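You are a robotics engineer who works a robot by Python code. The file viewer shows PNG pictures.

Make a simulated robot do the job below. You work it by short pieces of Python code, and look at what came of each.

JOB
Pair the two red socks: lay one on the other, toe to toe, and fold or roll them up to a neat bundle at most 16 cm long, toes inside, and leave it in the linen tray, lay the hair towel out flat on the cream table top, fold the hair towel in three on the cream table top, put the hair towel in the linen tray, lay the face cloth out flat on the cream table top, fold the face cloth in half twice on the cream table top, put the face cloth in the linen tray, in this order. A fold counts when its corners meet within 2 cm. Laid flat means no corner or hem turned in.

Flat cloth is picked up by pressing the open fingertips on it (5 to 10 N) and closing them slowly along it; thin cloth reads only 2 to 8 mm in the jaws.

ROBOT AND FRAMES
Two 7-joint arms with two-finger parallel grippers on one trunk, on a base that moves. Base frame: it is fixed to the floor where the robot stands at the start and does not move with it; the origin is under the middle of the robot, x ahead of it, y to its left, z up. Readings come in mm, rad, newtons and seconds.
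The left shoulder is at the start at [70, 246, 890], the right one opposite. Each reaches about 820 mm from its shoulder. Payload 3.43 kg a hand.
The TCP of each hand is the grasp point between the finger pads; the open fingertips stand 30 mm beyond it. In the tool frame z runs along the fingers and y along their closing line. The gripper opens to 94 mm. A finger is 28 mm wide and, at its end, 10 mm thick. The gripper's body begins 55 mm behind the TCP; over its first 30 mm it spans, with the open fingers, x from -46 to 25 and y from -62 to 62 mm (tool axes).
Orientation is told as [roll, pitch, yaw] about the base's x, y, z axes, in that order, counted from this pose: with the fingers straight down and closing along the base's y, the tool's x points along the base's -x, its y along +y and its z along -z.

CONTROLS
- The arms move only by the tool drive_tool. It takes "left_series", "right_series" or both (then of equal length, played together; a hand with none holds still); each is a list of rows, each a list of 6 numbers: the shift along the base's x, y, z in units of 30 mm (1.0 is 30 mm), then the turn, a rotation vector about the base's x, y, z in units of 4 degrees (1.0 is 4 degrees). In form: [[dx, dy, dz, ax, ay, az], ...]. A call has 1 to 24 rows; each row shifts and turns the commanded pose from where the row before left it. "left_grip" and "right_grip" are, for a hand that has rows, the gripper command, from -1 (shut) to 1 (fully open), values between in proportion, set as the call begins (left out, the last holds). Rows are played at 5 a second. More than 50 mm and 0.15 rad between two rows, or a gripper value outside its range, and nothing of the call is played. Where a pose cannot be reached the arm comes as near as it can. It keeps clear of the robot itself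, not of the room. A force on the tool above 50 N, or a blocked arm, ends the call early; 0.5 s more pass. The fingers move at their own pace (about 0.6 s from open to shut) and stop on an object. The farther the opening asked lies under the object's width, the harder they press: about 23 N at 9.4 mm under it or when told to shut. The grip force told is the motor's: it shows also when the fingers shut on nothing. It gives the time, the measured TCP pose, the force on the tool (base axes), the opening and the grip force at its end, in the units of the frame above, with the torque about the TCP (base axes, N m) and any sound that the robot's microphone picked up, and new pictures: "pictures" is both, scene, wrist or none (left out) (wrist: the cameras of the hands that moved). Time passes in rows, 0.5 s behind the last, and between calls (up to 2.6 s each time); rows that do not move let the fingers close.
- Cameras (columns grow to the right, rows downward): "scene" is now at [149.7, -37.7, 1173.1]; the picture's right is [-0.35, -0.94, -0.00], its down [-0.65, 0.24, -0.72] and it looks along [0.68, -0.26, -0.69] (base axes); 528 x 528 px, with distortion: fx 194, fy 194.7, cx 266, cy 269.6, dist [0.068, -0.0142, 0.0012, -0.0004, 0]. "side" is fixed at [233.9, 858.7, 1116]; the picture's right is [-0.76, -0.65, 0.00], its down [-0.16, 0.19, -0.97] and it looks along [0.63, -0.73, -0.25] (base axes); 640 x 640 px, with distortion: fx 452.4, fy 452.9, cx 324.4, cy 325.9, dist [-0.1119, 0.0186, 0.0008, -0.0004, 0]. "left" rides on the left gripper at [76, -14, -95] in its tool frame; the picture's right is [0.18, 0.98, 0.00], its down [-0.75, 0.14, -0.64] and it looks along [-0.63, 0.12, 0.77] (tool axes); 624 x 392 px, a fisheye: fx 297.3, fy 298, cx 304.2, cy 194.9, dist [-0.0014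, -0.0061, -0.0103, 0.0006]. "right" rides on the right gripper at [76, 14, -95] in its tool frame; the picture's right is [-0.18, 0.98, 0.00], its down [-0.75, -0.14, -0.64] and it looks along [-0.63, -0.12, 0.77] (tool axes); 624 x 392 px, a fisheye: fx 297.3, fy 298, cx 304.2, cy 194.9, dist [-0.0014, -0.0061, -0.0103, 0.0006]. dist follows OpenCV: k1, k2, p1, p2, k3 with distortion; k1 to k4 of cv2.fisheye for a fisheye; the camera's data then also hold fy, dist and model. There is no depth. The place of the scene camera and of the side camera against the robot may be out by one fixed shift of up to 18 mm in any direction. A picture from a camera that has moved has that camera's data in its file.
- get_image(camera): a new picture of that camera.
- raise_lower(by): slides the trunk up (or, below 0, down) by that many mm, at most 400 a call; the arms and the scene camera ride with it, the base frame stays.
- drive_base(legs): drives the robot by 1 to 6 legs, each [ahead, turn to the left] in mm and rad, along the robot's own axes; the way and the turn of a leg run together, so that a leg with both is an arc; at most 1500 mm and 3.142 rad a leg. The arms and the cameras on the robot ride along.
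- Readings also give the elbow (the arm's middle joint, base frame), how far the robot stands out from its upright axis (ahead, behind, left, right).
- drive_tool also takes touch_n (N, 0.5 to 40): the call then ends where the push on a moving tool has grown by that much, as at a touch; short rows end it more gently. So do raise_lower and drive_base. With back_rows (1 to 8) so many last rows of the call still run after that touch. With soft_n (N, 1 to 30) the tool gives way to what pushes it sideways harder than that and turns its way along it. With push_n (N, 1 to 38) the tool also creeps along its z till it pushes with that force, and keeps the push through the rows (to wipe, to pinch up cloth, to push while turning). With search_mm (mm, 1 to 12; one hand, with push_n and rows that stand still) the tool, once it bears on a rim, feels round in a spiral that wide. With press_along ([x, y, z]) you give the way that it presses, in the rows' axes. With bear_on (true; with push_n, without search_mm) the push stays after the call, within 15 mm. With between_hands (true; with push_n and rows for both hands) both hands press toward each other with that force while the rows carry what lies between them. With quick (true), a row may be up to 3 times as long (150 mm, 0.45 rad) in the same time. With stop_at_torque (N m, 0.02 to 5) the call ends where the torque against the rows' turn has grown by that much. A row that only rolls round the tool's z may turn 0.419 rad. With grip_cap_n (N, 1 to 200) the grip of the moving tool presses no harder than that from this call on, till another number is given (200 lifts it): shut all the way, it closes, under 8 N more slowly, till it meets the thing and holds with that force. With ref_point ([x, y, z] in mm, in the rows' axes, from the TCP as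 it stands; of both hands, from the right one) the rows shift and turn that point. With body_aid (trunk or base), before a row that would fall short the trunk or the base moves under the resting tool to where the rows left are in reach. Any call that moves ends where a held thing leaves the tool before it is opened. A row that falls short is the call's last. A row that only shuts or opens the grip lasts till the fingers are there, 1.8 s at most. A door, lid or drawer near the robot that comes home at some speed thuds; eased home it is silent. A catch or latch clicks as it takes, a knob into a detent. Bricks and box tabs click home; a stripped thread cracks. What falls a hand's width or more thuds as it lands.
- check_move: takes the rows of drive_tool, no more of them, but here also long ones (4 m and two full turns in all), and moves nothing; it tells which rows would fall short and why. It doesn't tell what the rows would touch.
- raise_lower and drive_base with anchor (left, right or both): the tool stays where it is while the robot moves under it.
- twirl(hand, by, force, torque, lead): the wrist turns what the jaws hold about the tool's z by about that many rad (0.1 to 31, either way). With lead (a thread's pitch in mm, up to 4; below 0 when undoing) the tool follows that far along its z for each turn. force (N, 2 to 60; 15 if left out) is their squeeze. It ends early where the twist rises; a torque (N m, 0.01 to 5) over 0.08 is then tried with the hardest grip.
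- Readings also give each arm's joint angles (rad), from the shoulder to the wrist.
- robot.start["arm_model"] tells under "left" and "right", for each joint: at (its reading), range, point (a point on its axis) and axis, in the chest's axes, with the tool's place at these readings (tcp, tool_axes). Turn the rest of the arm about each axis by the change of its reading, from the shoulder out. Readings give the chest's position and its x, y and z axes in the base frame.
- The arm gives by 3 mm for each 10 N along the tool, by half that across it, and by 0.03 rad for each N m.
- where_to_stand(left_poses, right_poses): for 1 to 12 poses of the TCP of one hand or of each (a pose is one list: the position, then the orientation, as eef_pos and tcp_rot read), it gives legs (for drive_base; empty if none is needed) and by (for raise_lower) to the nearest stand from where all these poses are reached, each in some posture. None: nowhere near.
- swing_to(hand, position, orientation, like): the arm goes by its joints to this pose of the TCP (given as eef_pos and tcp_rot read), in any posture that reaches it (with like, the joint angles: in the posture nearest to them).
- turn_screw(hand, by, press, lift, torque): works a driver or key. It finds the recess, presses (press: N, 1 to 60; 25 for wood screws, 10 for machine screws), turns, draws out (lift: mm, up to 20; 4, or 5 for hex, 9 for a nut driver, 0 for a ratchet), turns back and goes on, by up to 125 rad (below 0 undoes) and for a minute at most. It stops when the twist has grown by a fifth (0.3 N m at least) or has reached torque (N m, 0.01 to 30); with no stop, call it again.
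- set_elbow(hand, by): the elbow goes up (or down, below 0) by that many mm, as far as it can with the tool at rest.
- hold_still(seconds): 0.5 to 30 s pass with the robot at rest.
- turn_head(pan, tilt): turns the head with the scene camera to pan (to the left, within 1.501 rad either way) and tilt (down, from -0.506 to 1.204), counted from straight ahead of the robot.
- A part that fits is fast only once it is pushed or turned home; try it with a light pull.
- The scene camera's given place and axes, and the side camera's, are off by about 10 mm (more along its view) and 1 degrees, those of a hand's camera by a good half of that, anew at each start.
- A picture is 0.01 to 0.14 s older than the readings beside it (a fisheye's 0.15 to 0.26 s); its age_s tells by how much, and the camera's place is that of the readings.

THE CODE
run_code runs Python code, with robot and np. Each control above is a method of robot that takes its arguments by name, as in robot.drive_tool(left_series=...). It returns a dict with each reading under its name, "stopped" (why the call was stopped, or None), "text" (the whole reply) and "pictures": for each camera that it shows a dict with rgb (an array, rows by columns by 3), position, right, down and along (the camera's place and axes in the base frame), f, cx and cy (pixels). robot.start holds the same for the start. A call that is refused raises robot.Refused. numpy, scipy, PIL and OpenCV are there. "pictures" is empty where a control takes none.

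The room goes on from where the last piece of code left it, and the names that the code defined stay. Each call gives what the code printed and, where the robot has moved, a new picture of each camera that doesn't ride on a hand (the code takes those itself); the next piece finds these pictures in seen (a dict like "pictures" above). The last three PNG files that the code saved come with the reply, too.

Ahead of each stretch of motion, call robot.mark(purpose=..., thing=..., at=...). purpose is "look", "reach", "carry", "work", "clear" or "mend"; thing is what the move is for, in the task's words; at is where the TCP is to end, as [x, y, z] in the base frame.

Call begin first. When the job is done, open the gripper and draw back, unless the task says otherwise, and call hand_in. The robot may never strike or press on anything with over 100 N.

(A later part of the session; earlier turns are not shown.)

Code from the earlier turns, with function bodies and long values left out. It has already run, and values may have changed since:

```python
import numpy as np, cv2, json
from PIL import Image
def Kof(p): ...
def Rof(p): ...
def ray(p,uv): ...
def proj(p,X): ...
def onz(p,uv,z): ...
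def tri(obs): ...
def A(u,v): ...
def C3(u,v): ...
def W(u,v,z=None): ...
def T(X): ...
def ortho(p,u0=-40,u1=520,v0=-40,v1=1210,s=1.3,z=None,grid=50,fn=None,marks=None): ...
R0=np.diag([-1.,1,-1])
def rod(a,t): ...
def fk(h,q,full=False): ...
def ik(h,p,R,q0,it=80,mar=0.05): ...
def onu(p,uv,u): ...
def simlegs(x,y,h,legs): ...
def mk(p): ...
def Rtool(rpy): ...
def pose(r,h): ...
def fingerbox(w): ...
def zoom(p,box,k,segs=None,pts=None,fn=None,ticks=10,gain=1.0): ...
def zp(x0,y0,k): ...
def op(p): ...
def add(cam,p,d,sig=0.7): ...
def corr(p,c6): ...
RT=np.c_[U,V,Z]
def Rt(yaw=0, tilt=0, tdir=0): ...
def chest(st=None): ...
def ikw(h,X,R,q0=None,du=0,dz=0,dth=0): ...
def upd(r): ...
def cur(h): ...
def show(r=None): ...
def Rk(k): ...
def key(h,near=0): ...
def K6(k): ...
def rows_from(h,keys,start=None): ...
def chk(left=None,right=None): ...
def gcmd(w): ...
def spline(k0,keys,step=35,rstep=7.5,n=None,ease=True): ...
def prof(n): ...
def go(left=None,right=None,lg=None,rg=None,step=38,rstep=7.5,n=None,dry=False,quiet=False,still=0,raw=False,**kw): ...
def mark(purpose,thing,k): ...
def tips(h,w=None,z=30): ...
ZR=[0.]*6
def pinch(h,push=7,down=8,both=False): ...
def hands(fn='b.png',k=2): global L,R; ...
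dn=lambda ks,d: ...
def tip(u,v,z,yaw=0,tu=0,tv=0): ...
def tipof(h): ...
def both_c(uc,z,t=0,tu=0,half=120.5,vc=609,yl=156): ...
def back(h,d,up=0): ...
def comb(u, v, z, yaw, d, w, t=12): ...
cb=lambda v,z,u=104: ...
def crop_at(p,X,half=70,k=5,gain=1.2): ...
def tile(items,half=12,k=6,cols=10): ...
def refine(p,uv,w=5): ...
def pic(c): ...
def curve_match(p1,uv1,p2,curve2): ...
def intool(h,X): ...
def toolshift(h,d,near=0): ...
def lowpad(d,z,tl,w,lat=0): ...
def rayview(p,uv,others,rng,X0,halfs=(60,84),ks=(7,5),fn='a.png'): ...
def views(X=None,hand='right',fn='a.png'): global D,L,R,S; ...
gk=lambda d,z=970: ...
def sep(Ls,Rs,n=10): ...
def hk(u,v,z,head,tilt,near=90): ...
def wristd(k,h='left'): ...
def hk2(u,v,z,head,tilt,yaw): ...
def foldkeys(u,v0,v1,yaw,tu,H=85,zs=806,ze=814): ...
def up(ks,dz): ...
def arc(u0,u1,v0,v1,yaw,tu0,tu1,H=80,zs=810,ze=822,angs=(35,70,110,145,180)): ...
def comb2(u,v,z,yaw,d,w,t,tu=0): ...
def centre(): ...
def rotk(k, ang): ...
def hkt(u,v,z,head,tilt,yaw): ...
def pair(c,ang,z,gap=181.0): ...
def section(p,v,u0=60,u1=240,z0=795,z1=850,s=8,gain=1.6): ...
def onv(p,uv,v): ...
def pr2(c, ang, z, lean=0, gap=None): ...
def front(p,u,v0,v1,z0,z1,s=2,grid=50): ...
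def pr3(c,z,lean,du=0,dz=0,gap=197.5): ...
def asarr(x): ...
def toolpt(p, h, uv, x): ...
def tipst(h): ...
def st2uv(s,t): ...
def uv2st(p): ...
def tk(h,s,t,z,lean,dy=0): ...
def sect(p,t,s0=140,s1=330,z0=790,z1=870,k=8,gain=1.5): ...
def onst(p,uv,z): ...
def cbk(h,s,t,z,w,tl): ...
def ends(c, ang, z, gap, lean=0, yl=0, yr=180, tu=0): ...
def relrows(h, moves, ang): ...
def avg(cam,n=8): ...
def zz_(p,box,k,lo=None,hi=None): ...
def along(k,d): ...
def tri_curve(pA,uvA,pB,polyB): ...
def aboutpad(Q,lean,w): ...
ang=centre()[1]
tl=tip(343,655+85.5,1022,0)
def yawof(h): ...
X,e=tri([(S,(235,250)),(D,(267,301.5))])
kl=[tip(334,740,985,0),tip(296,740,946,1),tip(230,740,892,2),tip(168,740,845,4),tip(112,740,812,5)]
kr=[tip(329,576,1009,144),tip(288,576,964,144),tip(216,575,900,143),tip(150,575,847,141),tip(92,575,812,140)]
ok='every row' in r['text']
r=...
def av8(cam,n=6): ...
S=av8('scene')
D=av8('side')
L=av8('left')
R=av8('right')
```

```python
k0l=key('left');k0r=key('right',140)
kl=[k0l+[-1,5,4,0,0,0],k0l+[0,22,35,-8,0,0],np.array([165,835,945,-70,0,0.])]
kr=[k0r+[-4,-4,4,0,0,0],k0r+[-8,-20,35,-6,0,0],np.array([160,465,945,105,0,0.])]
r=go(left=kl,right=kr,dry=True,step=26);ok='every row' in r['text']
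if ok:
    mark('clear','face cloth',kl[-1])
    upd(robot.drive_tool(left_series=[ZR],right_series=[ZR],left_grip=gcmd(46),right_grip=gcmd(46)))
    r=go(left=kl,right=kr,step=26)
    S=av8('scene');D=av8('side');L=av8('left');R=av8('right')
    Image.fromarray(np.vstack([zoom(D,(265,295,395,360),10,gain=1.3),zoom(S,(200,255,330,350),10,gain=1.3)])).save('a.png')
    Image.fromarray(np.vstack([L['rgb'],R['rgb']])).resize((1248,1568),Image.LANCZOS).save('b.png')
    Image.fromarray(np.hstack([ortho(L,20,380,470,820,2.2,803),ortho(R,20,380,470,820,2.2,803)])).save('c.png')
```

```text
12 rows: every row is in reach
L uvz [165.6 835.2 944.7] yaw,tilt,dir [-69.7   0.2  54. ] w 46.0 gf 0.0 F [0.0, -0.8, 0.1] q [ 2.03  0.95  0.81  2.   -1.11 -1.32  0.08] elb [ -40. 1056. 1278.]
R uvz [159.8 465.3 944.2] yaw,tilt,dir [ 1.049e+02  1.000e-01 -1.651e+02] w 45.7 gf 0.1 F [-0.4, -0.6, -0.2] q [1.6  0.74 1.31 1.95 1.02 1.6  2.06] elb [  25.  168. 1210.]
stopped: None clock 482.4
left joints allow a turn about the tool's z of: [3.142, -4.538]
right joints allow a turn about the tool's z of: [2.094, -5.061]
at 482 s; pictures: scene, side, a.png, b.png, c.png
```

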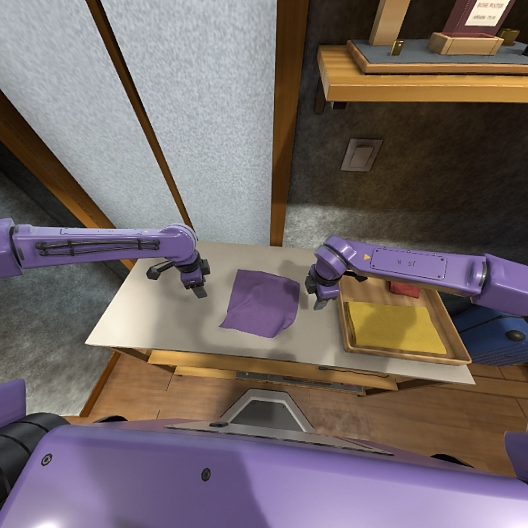

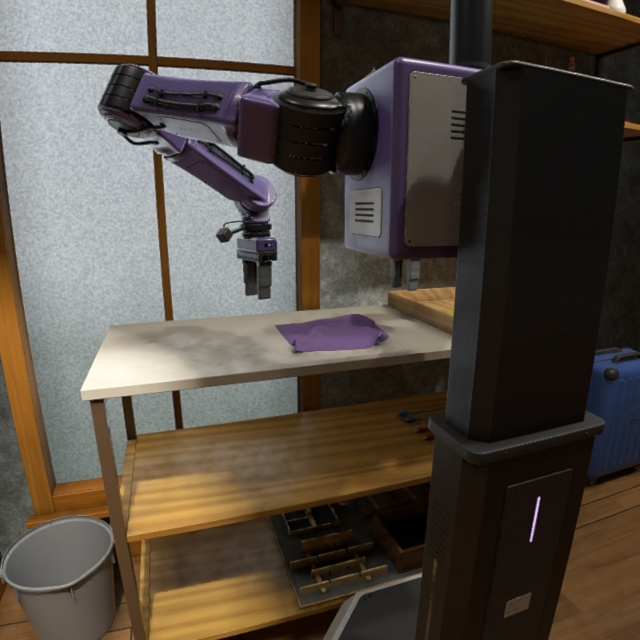

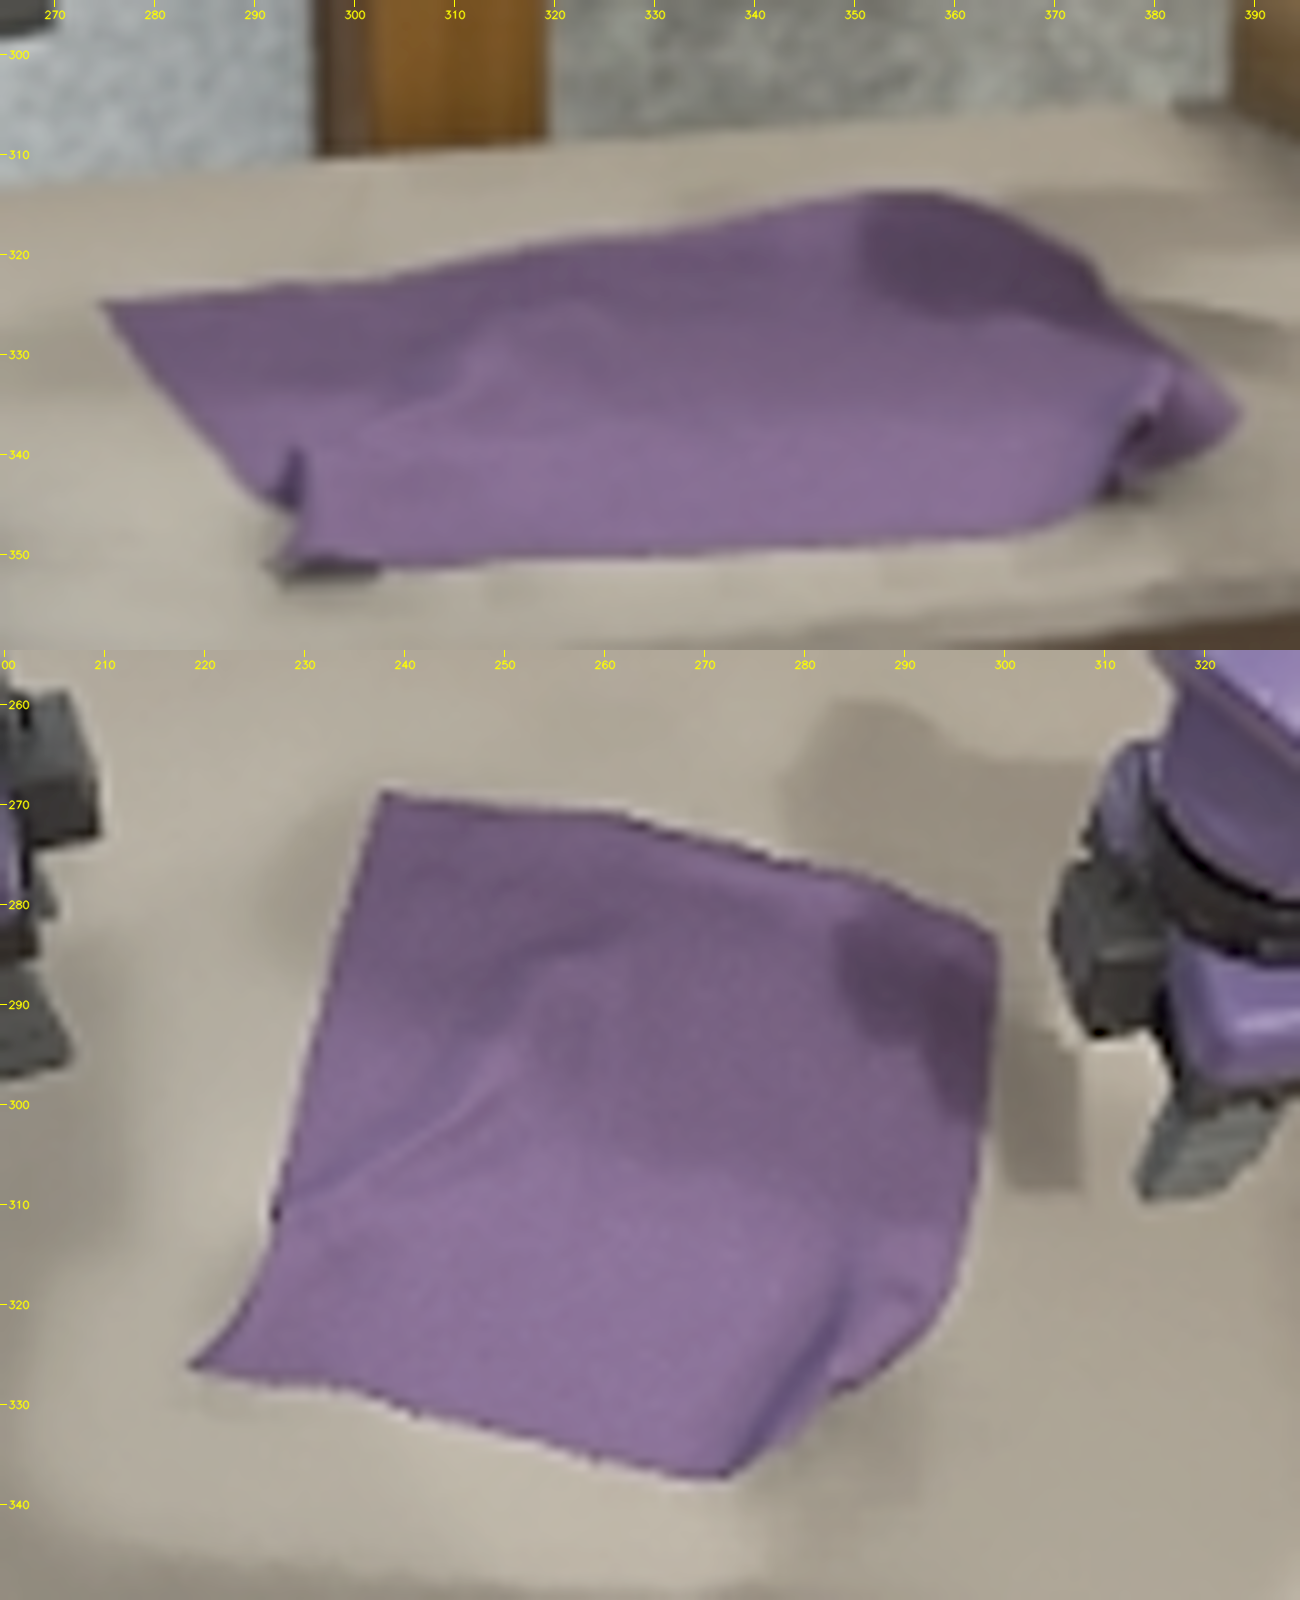

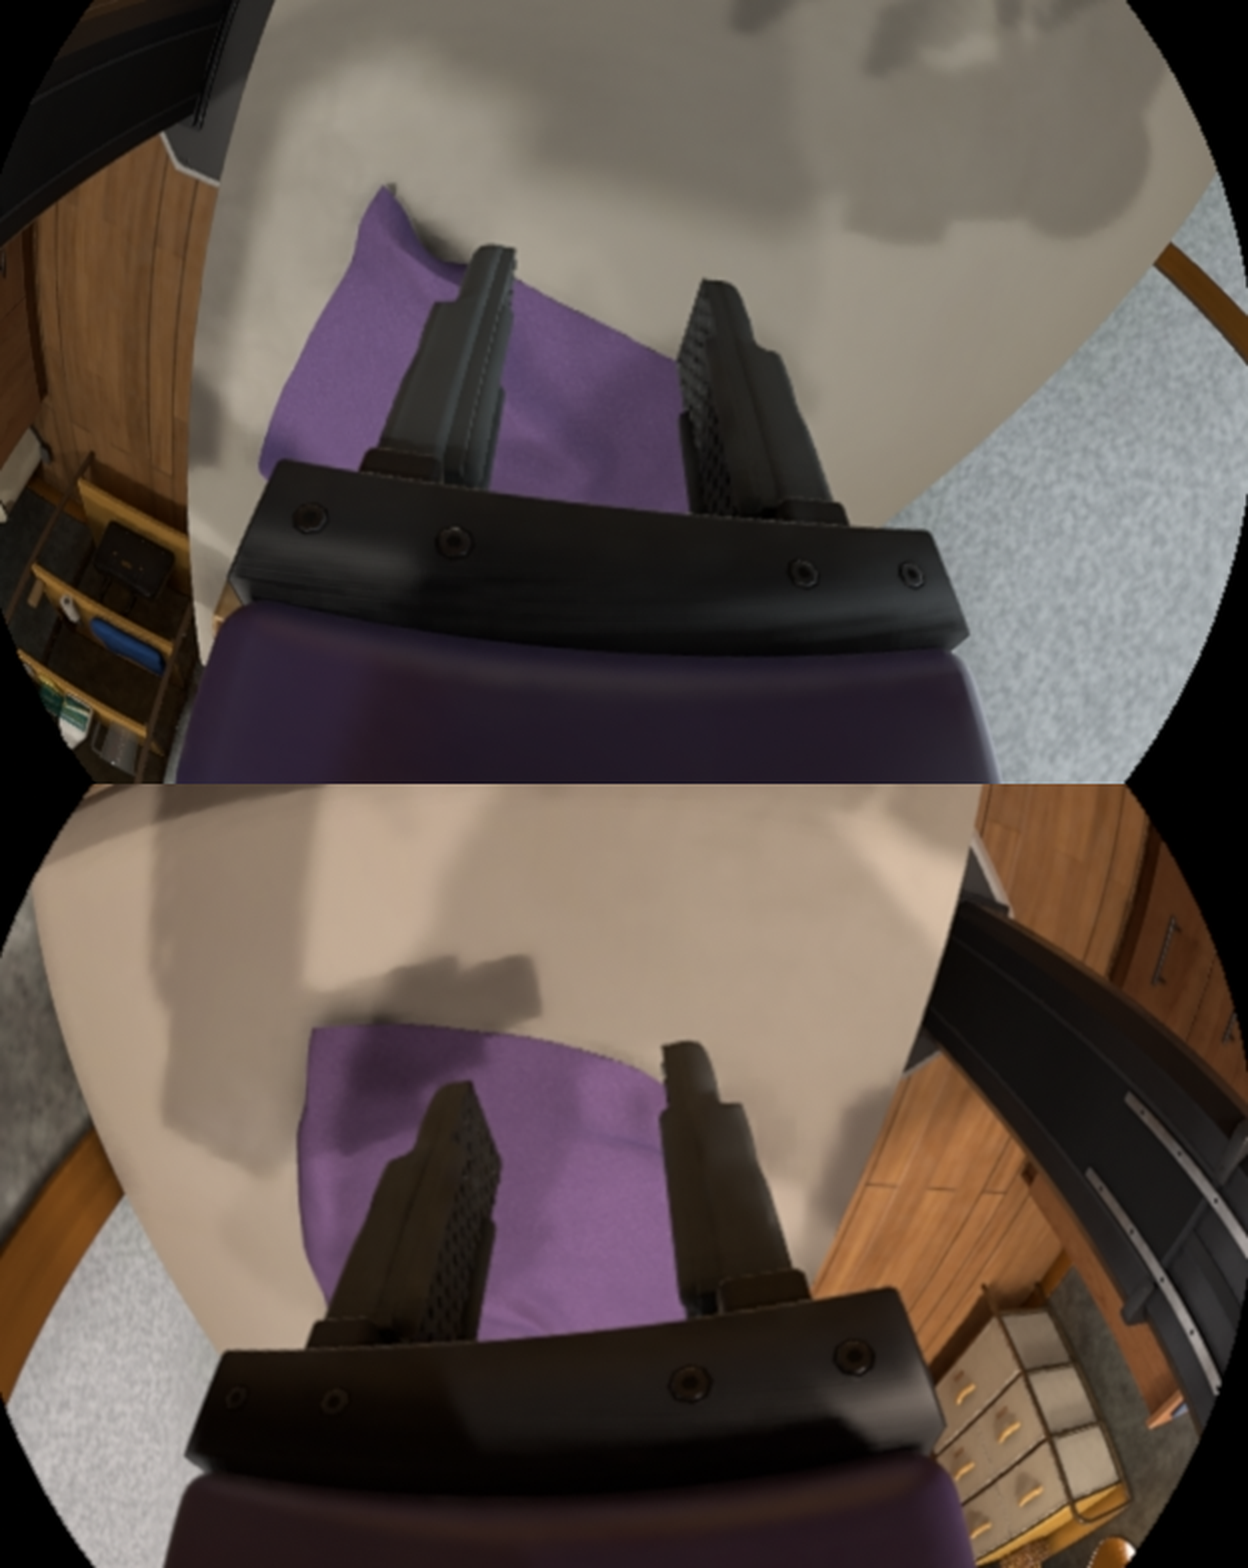

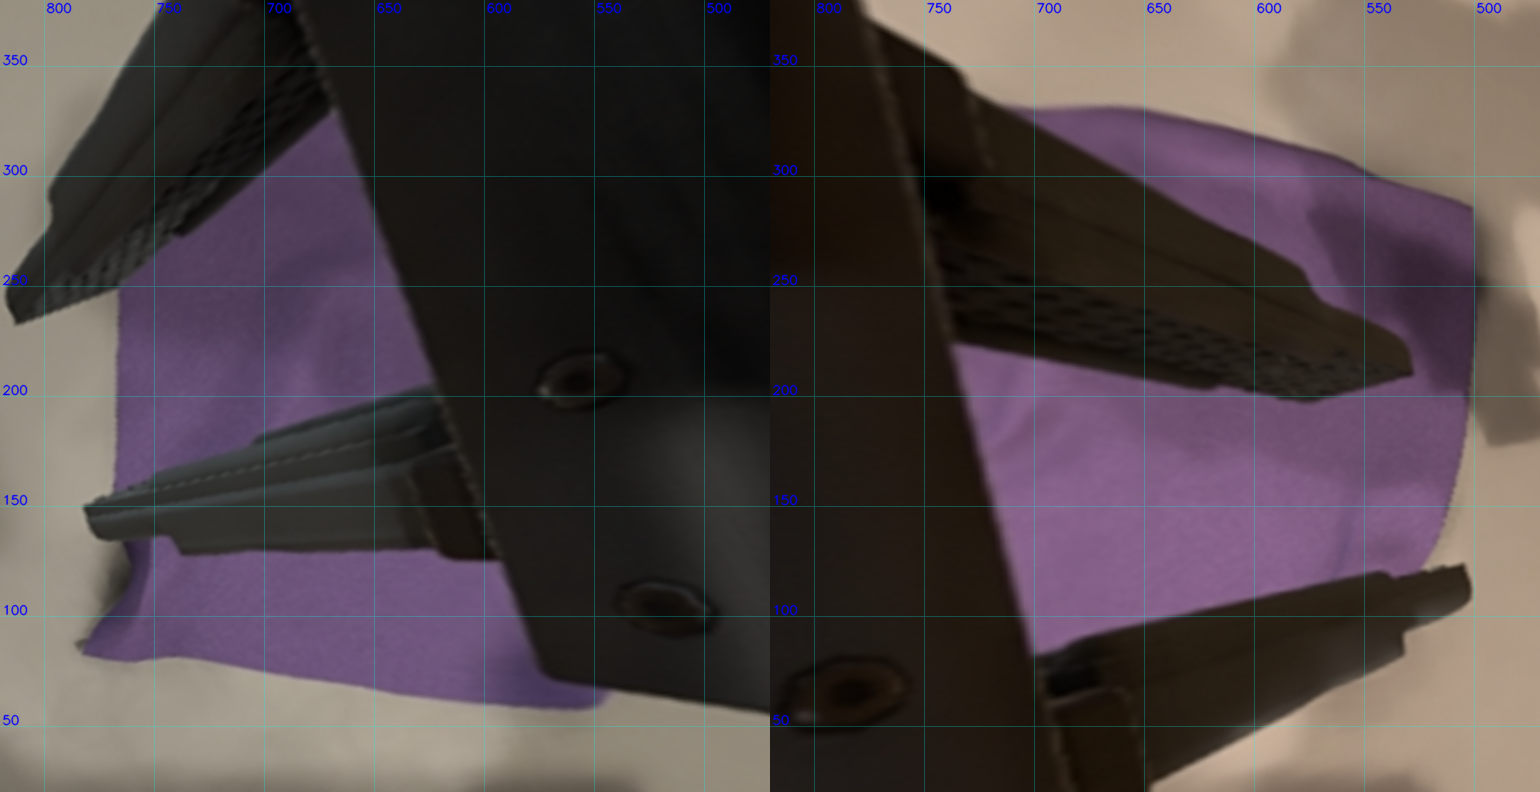

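```python
S=avg('scene',12);D=avg('side',12)
for p in (S,D): p['rgb']=p['rgb'].clip(0,255).astype(np.uint8)
def stretch(im,lo=40,hi=190): return ((im.astype(float)-lo)/(hi-lo)*255).clip(0,255).astype(np.uint8)
Image.fromarray(stretch(ortho(S,20,380,470,820,3,802))).save('a.png')
Image.fromarray(np.hstack([stretch(zoom(S,(258,300,303,345),18,ticks=5)),stretch(zoom(D,(355,312,400,357),18,ticks=5))])).save('b.png')
for nm,a,b in [('ridge top',(279,328),(379,334)),('right lobe',(293.5,321),(388.5,336)),('near lobe',(271.5,337.3),(369,347.5)),('NL',(218.3,326),(292,351)),('FL',(237.7,268.7),(274.3,324.7)),('FR',(299.3,283),(366,317))]:
    X,e=tri([(S,a),(D,b)]);print(nm,T(X).round(0),np.round(e,1),T(onz(S,a,802)).round(0))
```

```text
ridge top [ 88. 568. 824.] [0.9 1.3] [[ 98. 570. 802.]]
right lobe [127. 520. 803.] [0.  0.1] [[127. 520. 802.]]
near lobe [ 66. 596. 799.] [0.9 1.3] [[ 64. 593. 802.]]
NL [ 83. 778. 806.] [0.6 0.9] [[ 85. 781. 802.]]
FL [335. 759. 800.] [0. 0.] [[334. 759. 802.]]
FR [284. 505. 812.] [1.5 2.1] [[288. 498. 802.]]
at 482 s; pictures: a.png, b.png
```

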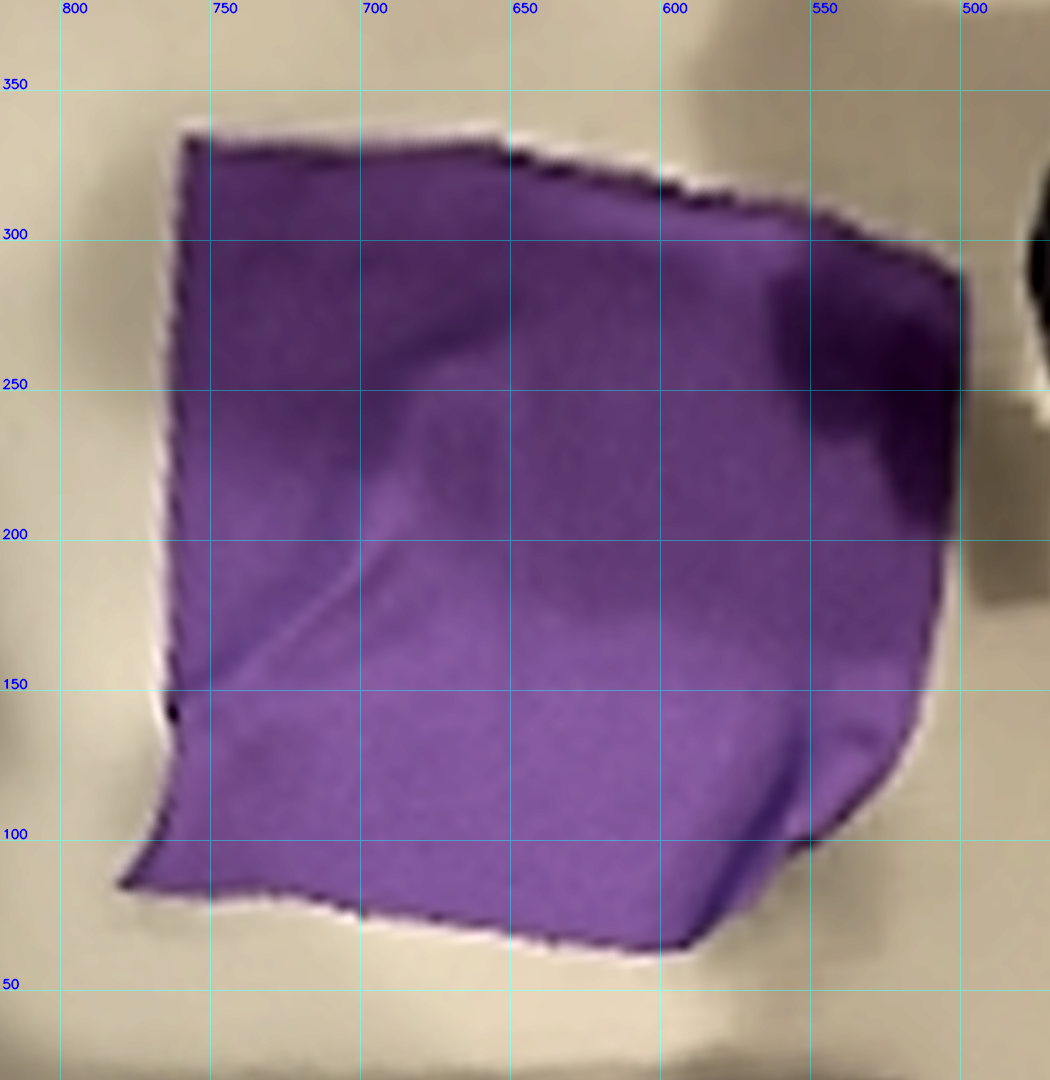

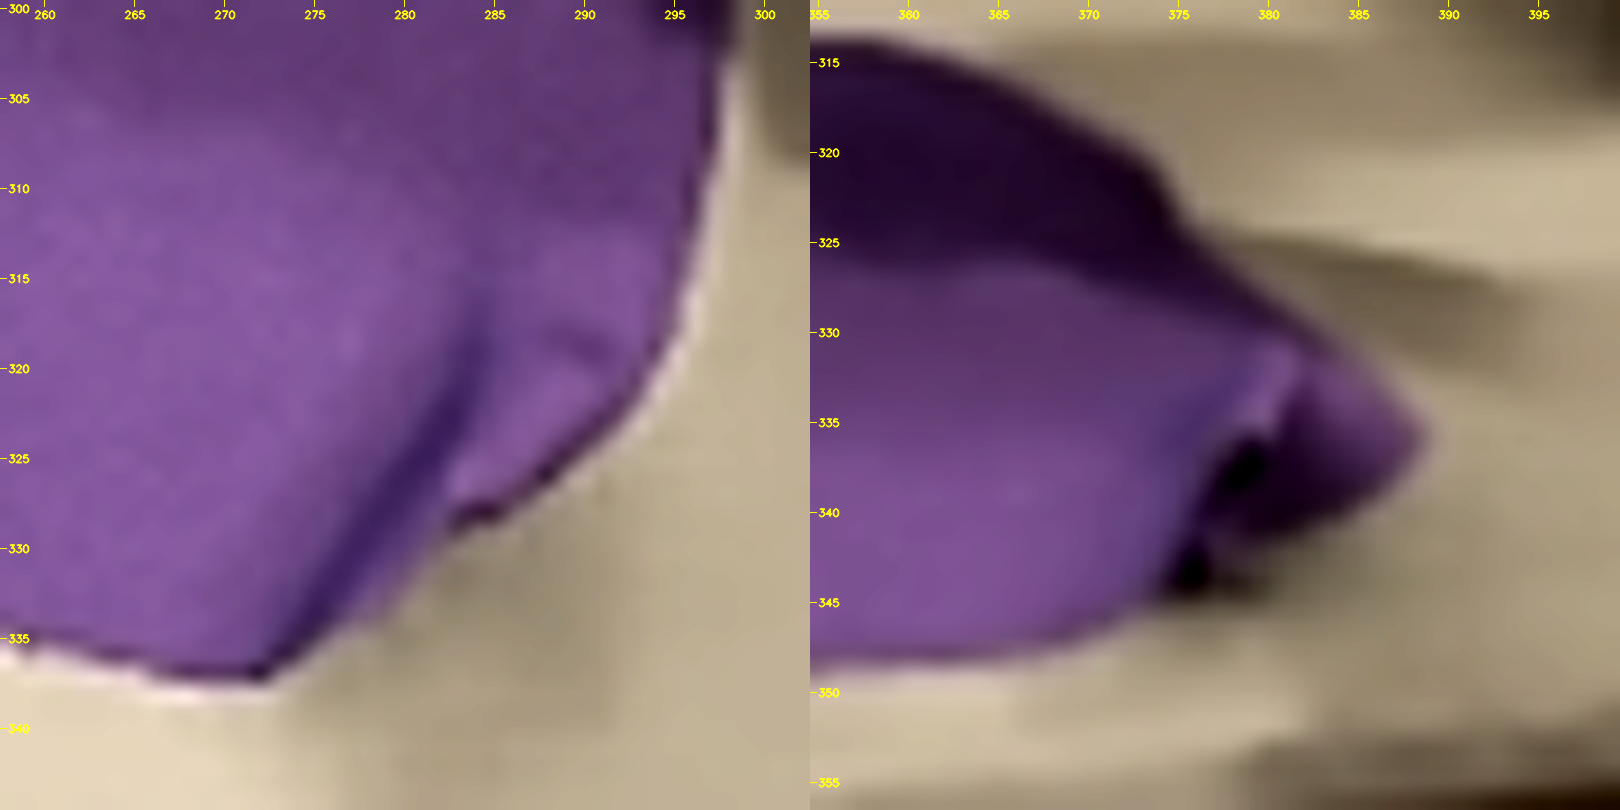

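```python
R=av8('right',10);L=av8('left',8)
Image.fromarray(stretch(zoom(R,(130,100,260,280),7),30,200)).save('a.png')
pts=[W(287,500,802),W(310,560,802),W(318,600,802),W(330,655,802),W(328,705,802),W(335,759,802),W(200,503,802)]
Image.fromarray(stretch(zoom(D,(265,300,395,360),12,pts=np.array(pts)),30,190)).save('b.png')
X,e=tri([(S,(299.3,283)),(R,(157,122))]);print(T(X).round(1),e,proj(D,X))
Image.fromarray(stretch(zoom(S,(230,260,310,300),18,ticks=5),30,200)).save('c.png')
```

```text
[282.9 499.  808.2] [0.22149373652014864, 0.9984023115605062] [[370.09721562 318.83042995]]
at 482 s; pictures: a.png, b.png, c.png
```

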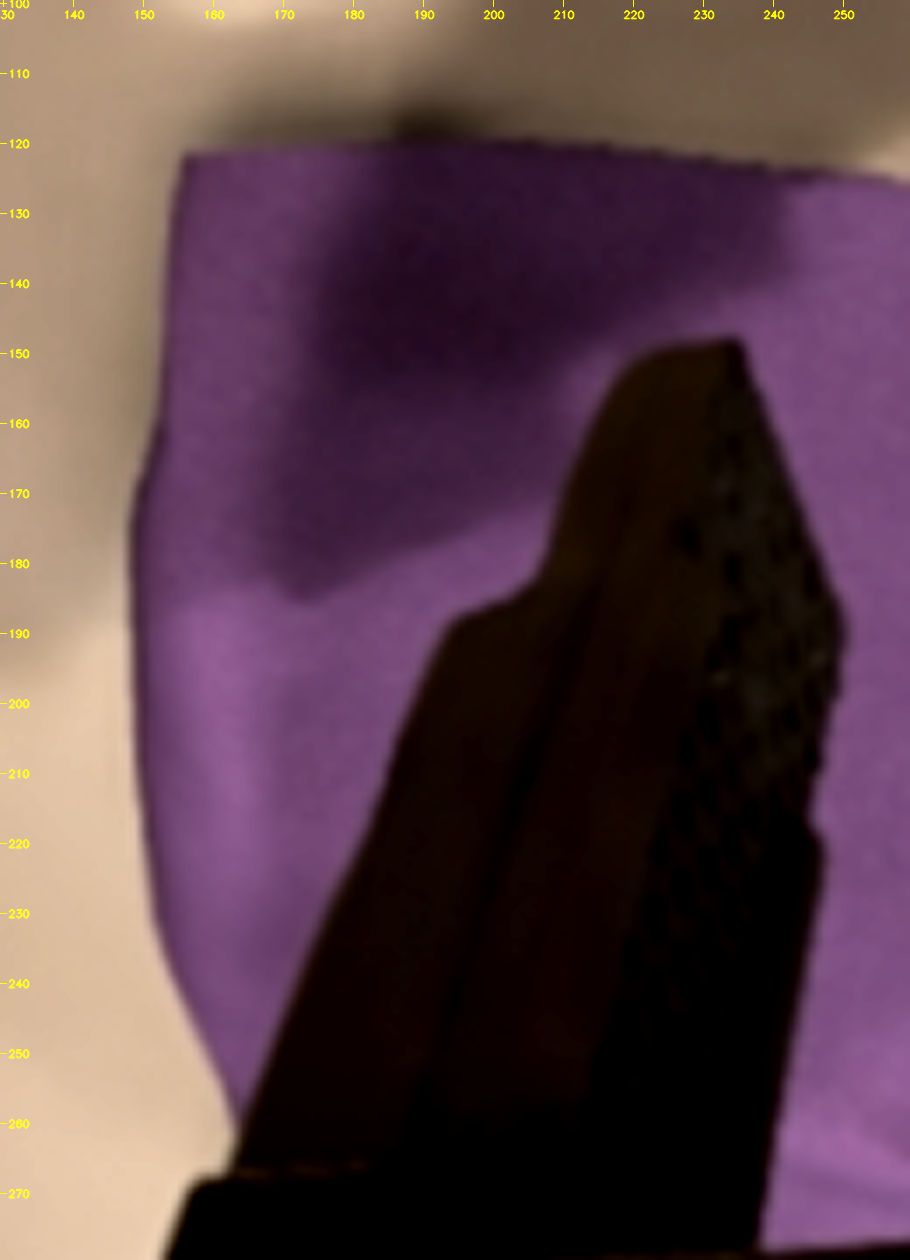

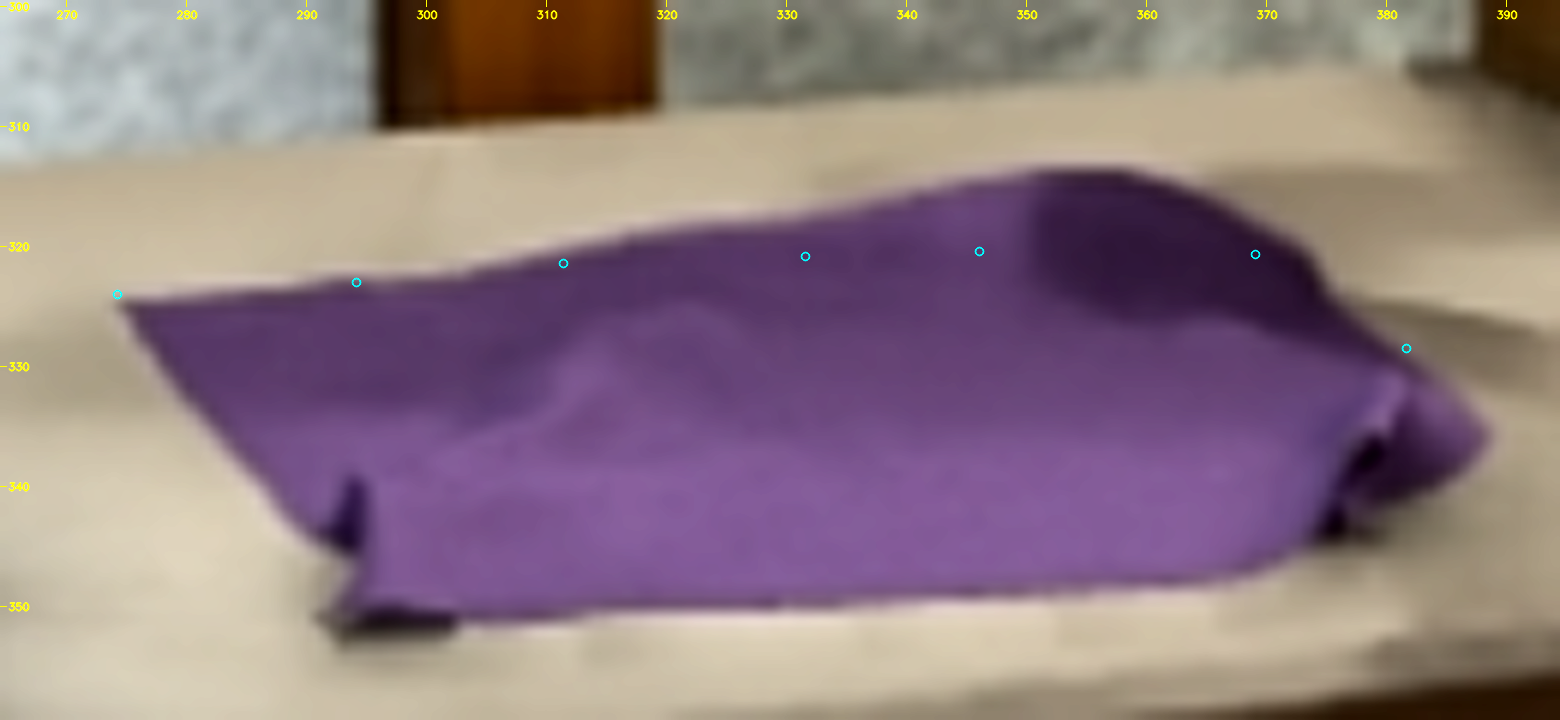

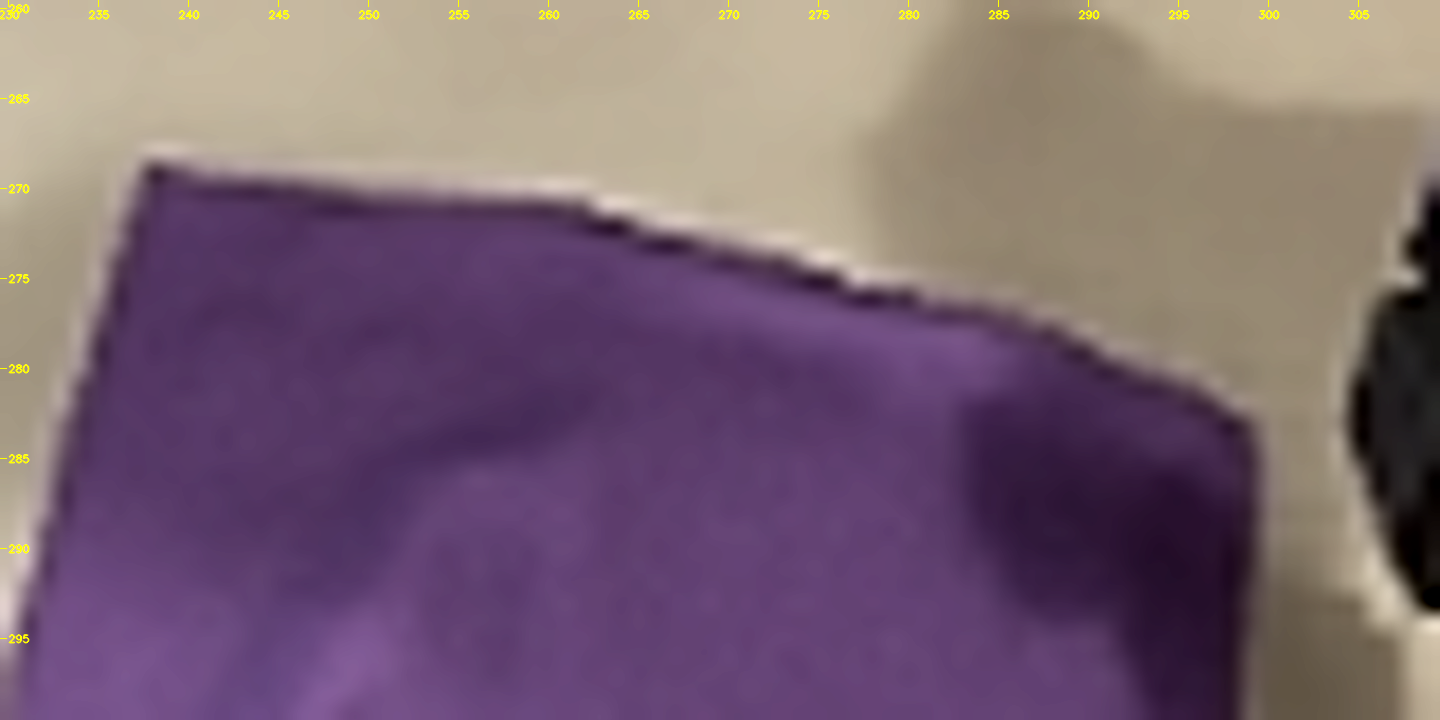

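```python
def pair(c,ang,z,gap,lean=0,dz=0):
    # grips on one hem; ang = way the hem faces; the left hand is on the right of that way. lean = fingers toward the way
    a_=np.radians(ang);f_=np.array([np.cos(a_),np.sin(a_)]);s_=np.array([-f_[1],f_[0]])
    c=np.array(c,float)
    return tip(*(c-s_*gap/2),z+dz/2,ang-270,*(lean*f_)),tip(*(c+s_*gap/2),z-dz/2,ang+90,*(lean*f_))
a0=pair((210,734),92.5,870,185);a1=pair((210,734),92.5,801,185)
seq=[a0,a1,pair((215,715),97,900,187),pair((260,675),130,1030,190),pair((390,645),180,1045,190,-12),pair((410,645),180,1015,190,-15),pair((112,645),180,815,190,0)]
for s_ in seq: print(s_[0].round(0),s_[1].round(0))
mid=(np.array([240,790,940,-125,0,0.]),np.array([130,610,940,145,0,0.]))
Ls=[mid[0]]+[s_[0] for s_ in seq];Rs=[mid[1]]+[s_[1] for s_ in seq]
r=chk(Ls,Rs)
```

```text
[ 302.  738.  900. -178.   -0.    0.] [118. 730. 900. 182.  -0.   0.]
[ 302.  738.  831. -178.   -0.    0.] [118. 730. 831. 182.  -0.   0.]
[ 308.  726.  930. -173.   -0.    0.] [122. 704. 930. 187.  -0.   0.]
[ 333.  736. 1060. -140.   -0.    0.] [ 187.  614. 1060.  220.   -0.    0.]
[ 384.  740. 1074.  -90.   12.   -0.] [ 384.  550. 1074.  270.   12.   -0.]
[ 402.  740. 1044.  -90.   15.   -0.] [ 402.  550. 1044.  270.   15.   -0.]
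[112. 740. 845. -90.  -0.   0.] [112. 550. 845. 270.  -0.   0.]
every row is in reach
at 482 s; pictures: scene, side
```

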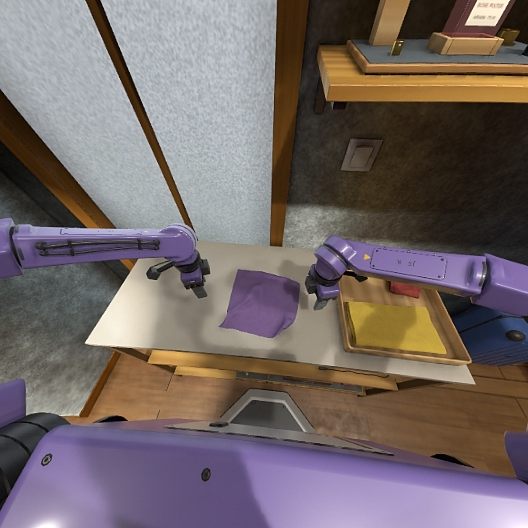

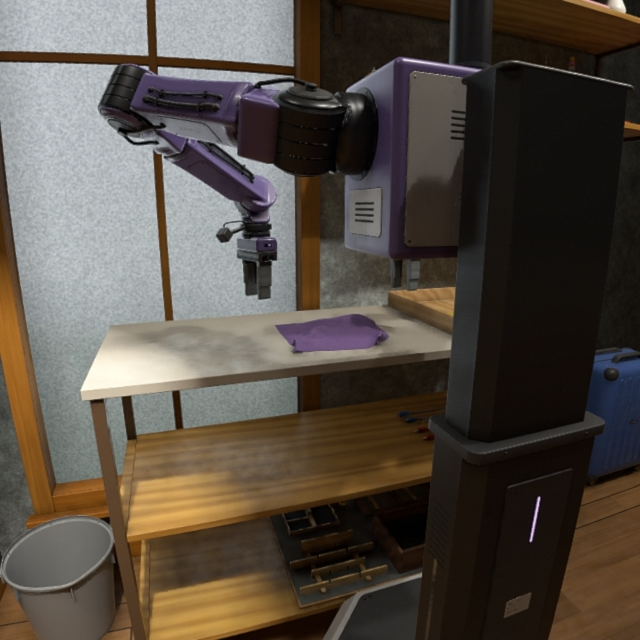

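```python
a0=pair((210,734.5),87.3,832,185)
r=go(left=[mid[0],a0[0]+[0,0,22,0,0,0],a0[0]],right=[mid[1],a0[1]+[0,-4,24,0,0,0],a0[1]],dry=True);ok='every row' in r['text']
if ok:
    mark('mend','face cloth',a0[0]-[0,0,31,0,0,0])
    r=go(left=[mid[0],a0[0]+[0,0,22,0,0,0],a0[0]],right=[mid[1],a0[1]+[0,-4,24,0,0,0],a0[1]])
    L=av8('left',4);R=av8('right',4)
    mk=[(k_[0]+du,k_[1]+dv) for k_ in a0 for du in(-14,14) for dv in (-23,23)]
    Image.fromarray(np.hstack([ortho(L,220,380,660,820,4.5,802,marks=mk),ortho(R,50,210,660,820,4.5,802,marks=mk)])).save('a.png')
    Image.fromarray(np.vstack([L['rgb'][:300],R['rgb'][:300]])).resize((1248,1200),Image.LANCZOS).save('b.png')
```

```text
21 rows: every row is in reach
L uvz [301.8 729.9 862. ] yaw,tilt,dir [1.770e+02 1.000e-01 1.136e+02] w 46.0 gf 0.1 F [-0.1, 0.6, 0.0] q [ 1.49  0.4   1.2   1.19 -1.09 -1.38 -2.03] elb [  58.  921. 1182.]
R uvz [117.1 739.4 862.2] yaw,tilt,dir [177.2   0.4 -53. ] w 45.7 gf 0.1 F [-0.6, 0.0, 0.0] q [ 1.44 -0.21  1.23  1.25  1.12  1.46  1.12] elb [  62.  427. 1166.]
stopped: None clock 487.1
left joints allow a turn about the tool's z of: [1.047, -5.934]
right joints allow a turn about the tool's z of: [2.443, -4.014]
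at 487 s; pictures: scene, side, a.png, b.png
```

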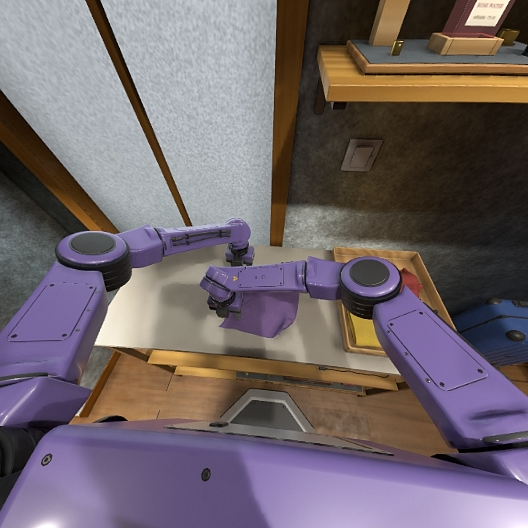

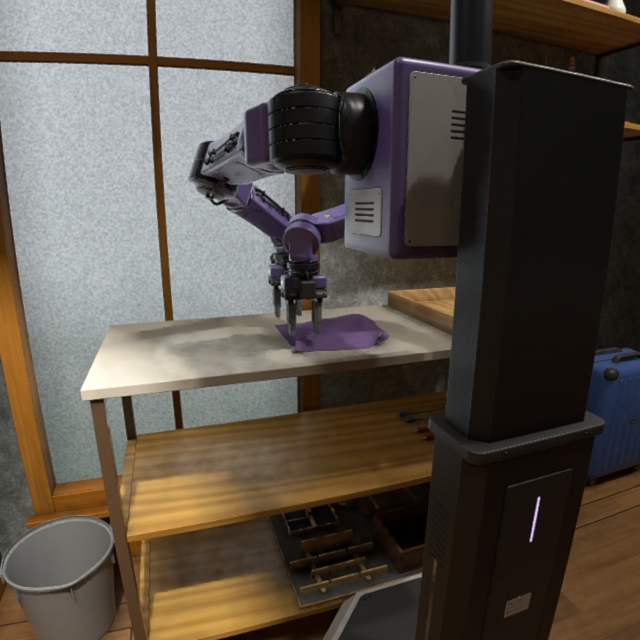

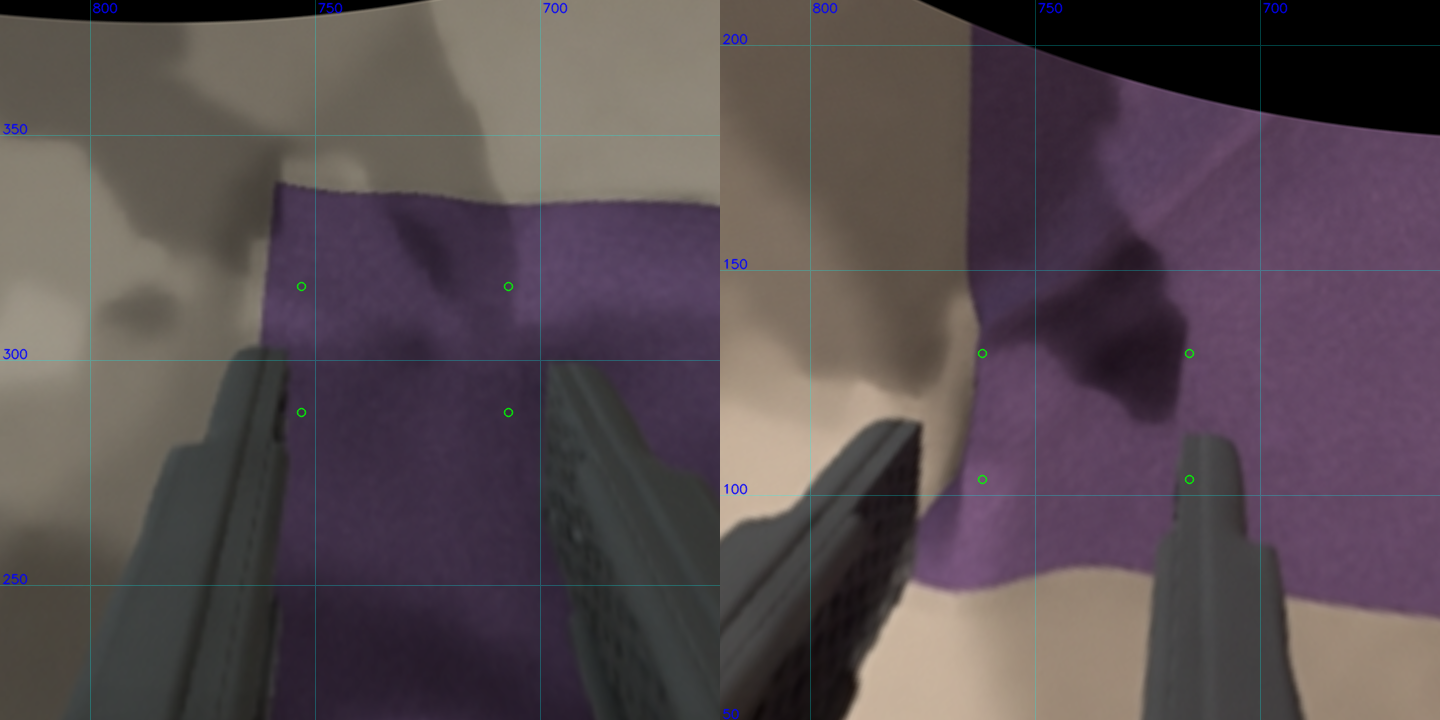

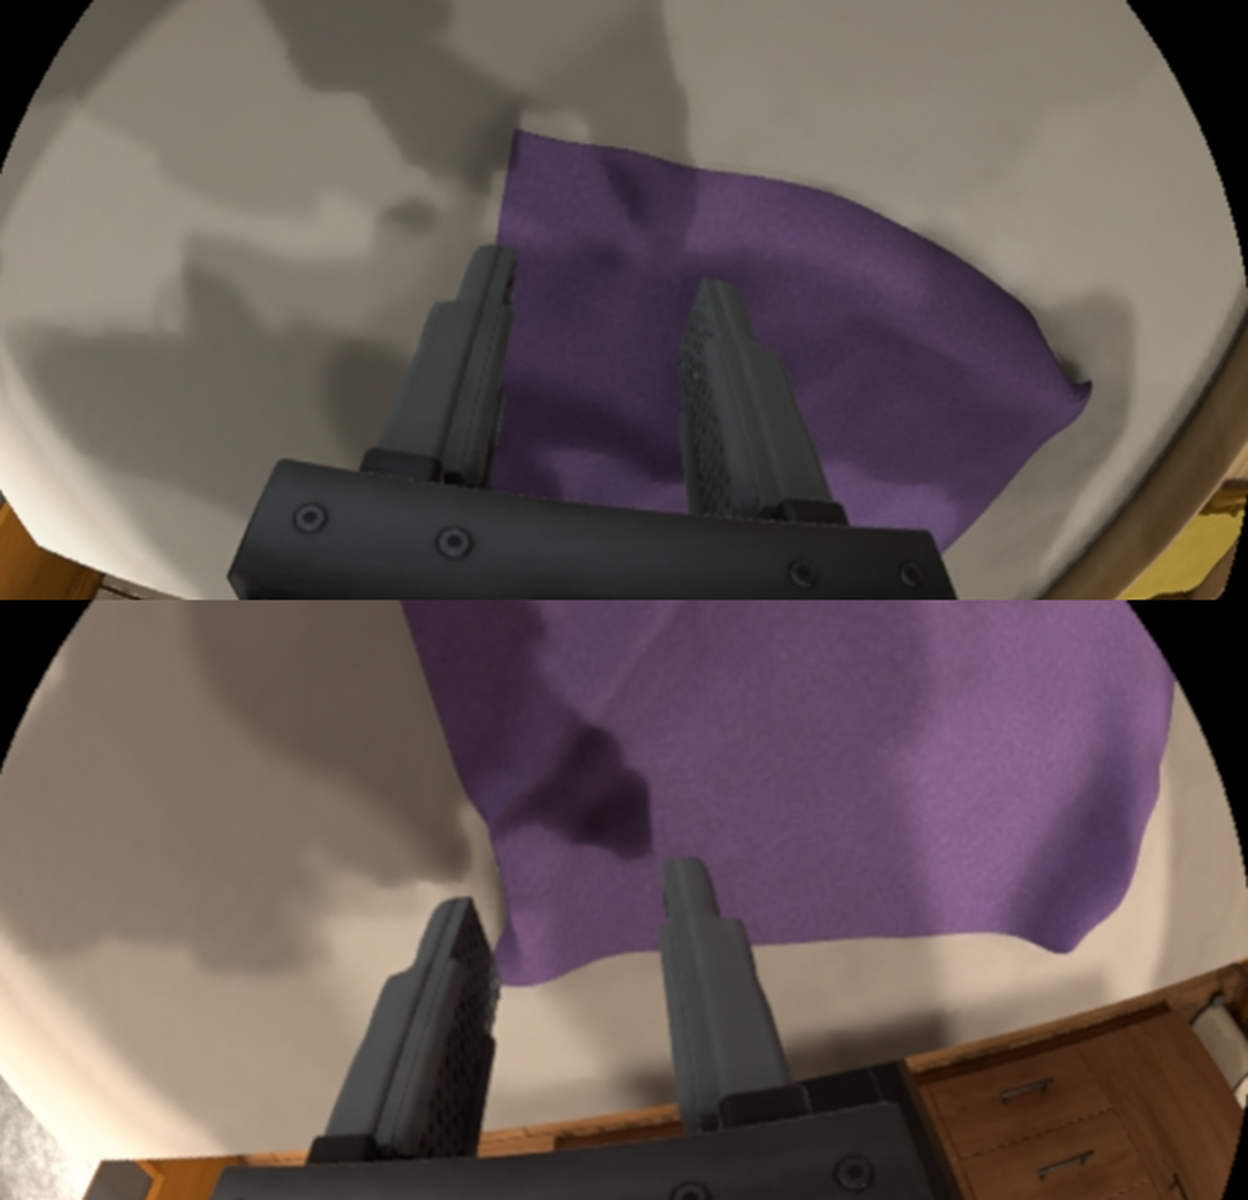

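```python
a1=(tip(301,715,807,-183.5),tip(117,728,807,176.5))
r=go(left=[a1[0]+[0,4,14,0,0,0],a1[0]],right=[a1[1]+[0,3,14,0,0,0],a1[1]],step=14,quiet=True)
r=pinch(None,7,8,both=True)
hands('b.png')
```

```text
touch [array([302.4, 715.7, 832.7]), array([119.2, 729.3, 831.7])] [[-0.3, 0.4, -0.2], [-0.8, 0.1, 1.1]] True
L uvz [302.  714.7 831.4] yaw,tilt,dir [176.6   0.2 -17.4] w 5.5 gf 4.0 F [1.0, -0.7, 7.9] q [ 1.43  0.34  1.19  1.1  -1.12 -1.33 -2.06] elb [  63.  904. 1162.]
R uvz [116.5 729.7 832.6] yaw,tilt,dir [176.7   0.3  77.2] w 6.4 gf 4.0 F [0.5, -0.3, 7.2] q [ 1.38 -0.18  1.2   1.25  1.09  1.41  1.14] elb [  61.  421. 1148.]
stopped: None clock 496.2
left joints allow a turn about the tool's z of: [0.873, -5.934]
right joints allow a turn about the tool's z of: [2.443, -4.189]
at 496 s; pictures: scene, side, b.png
```

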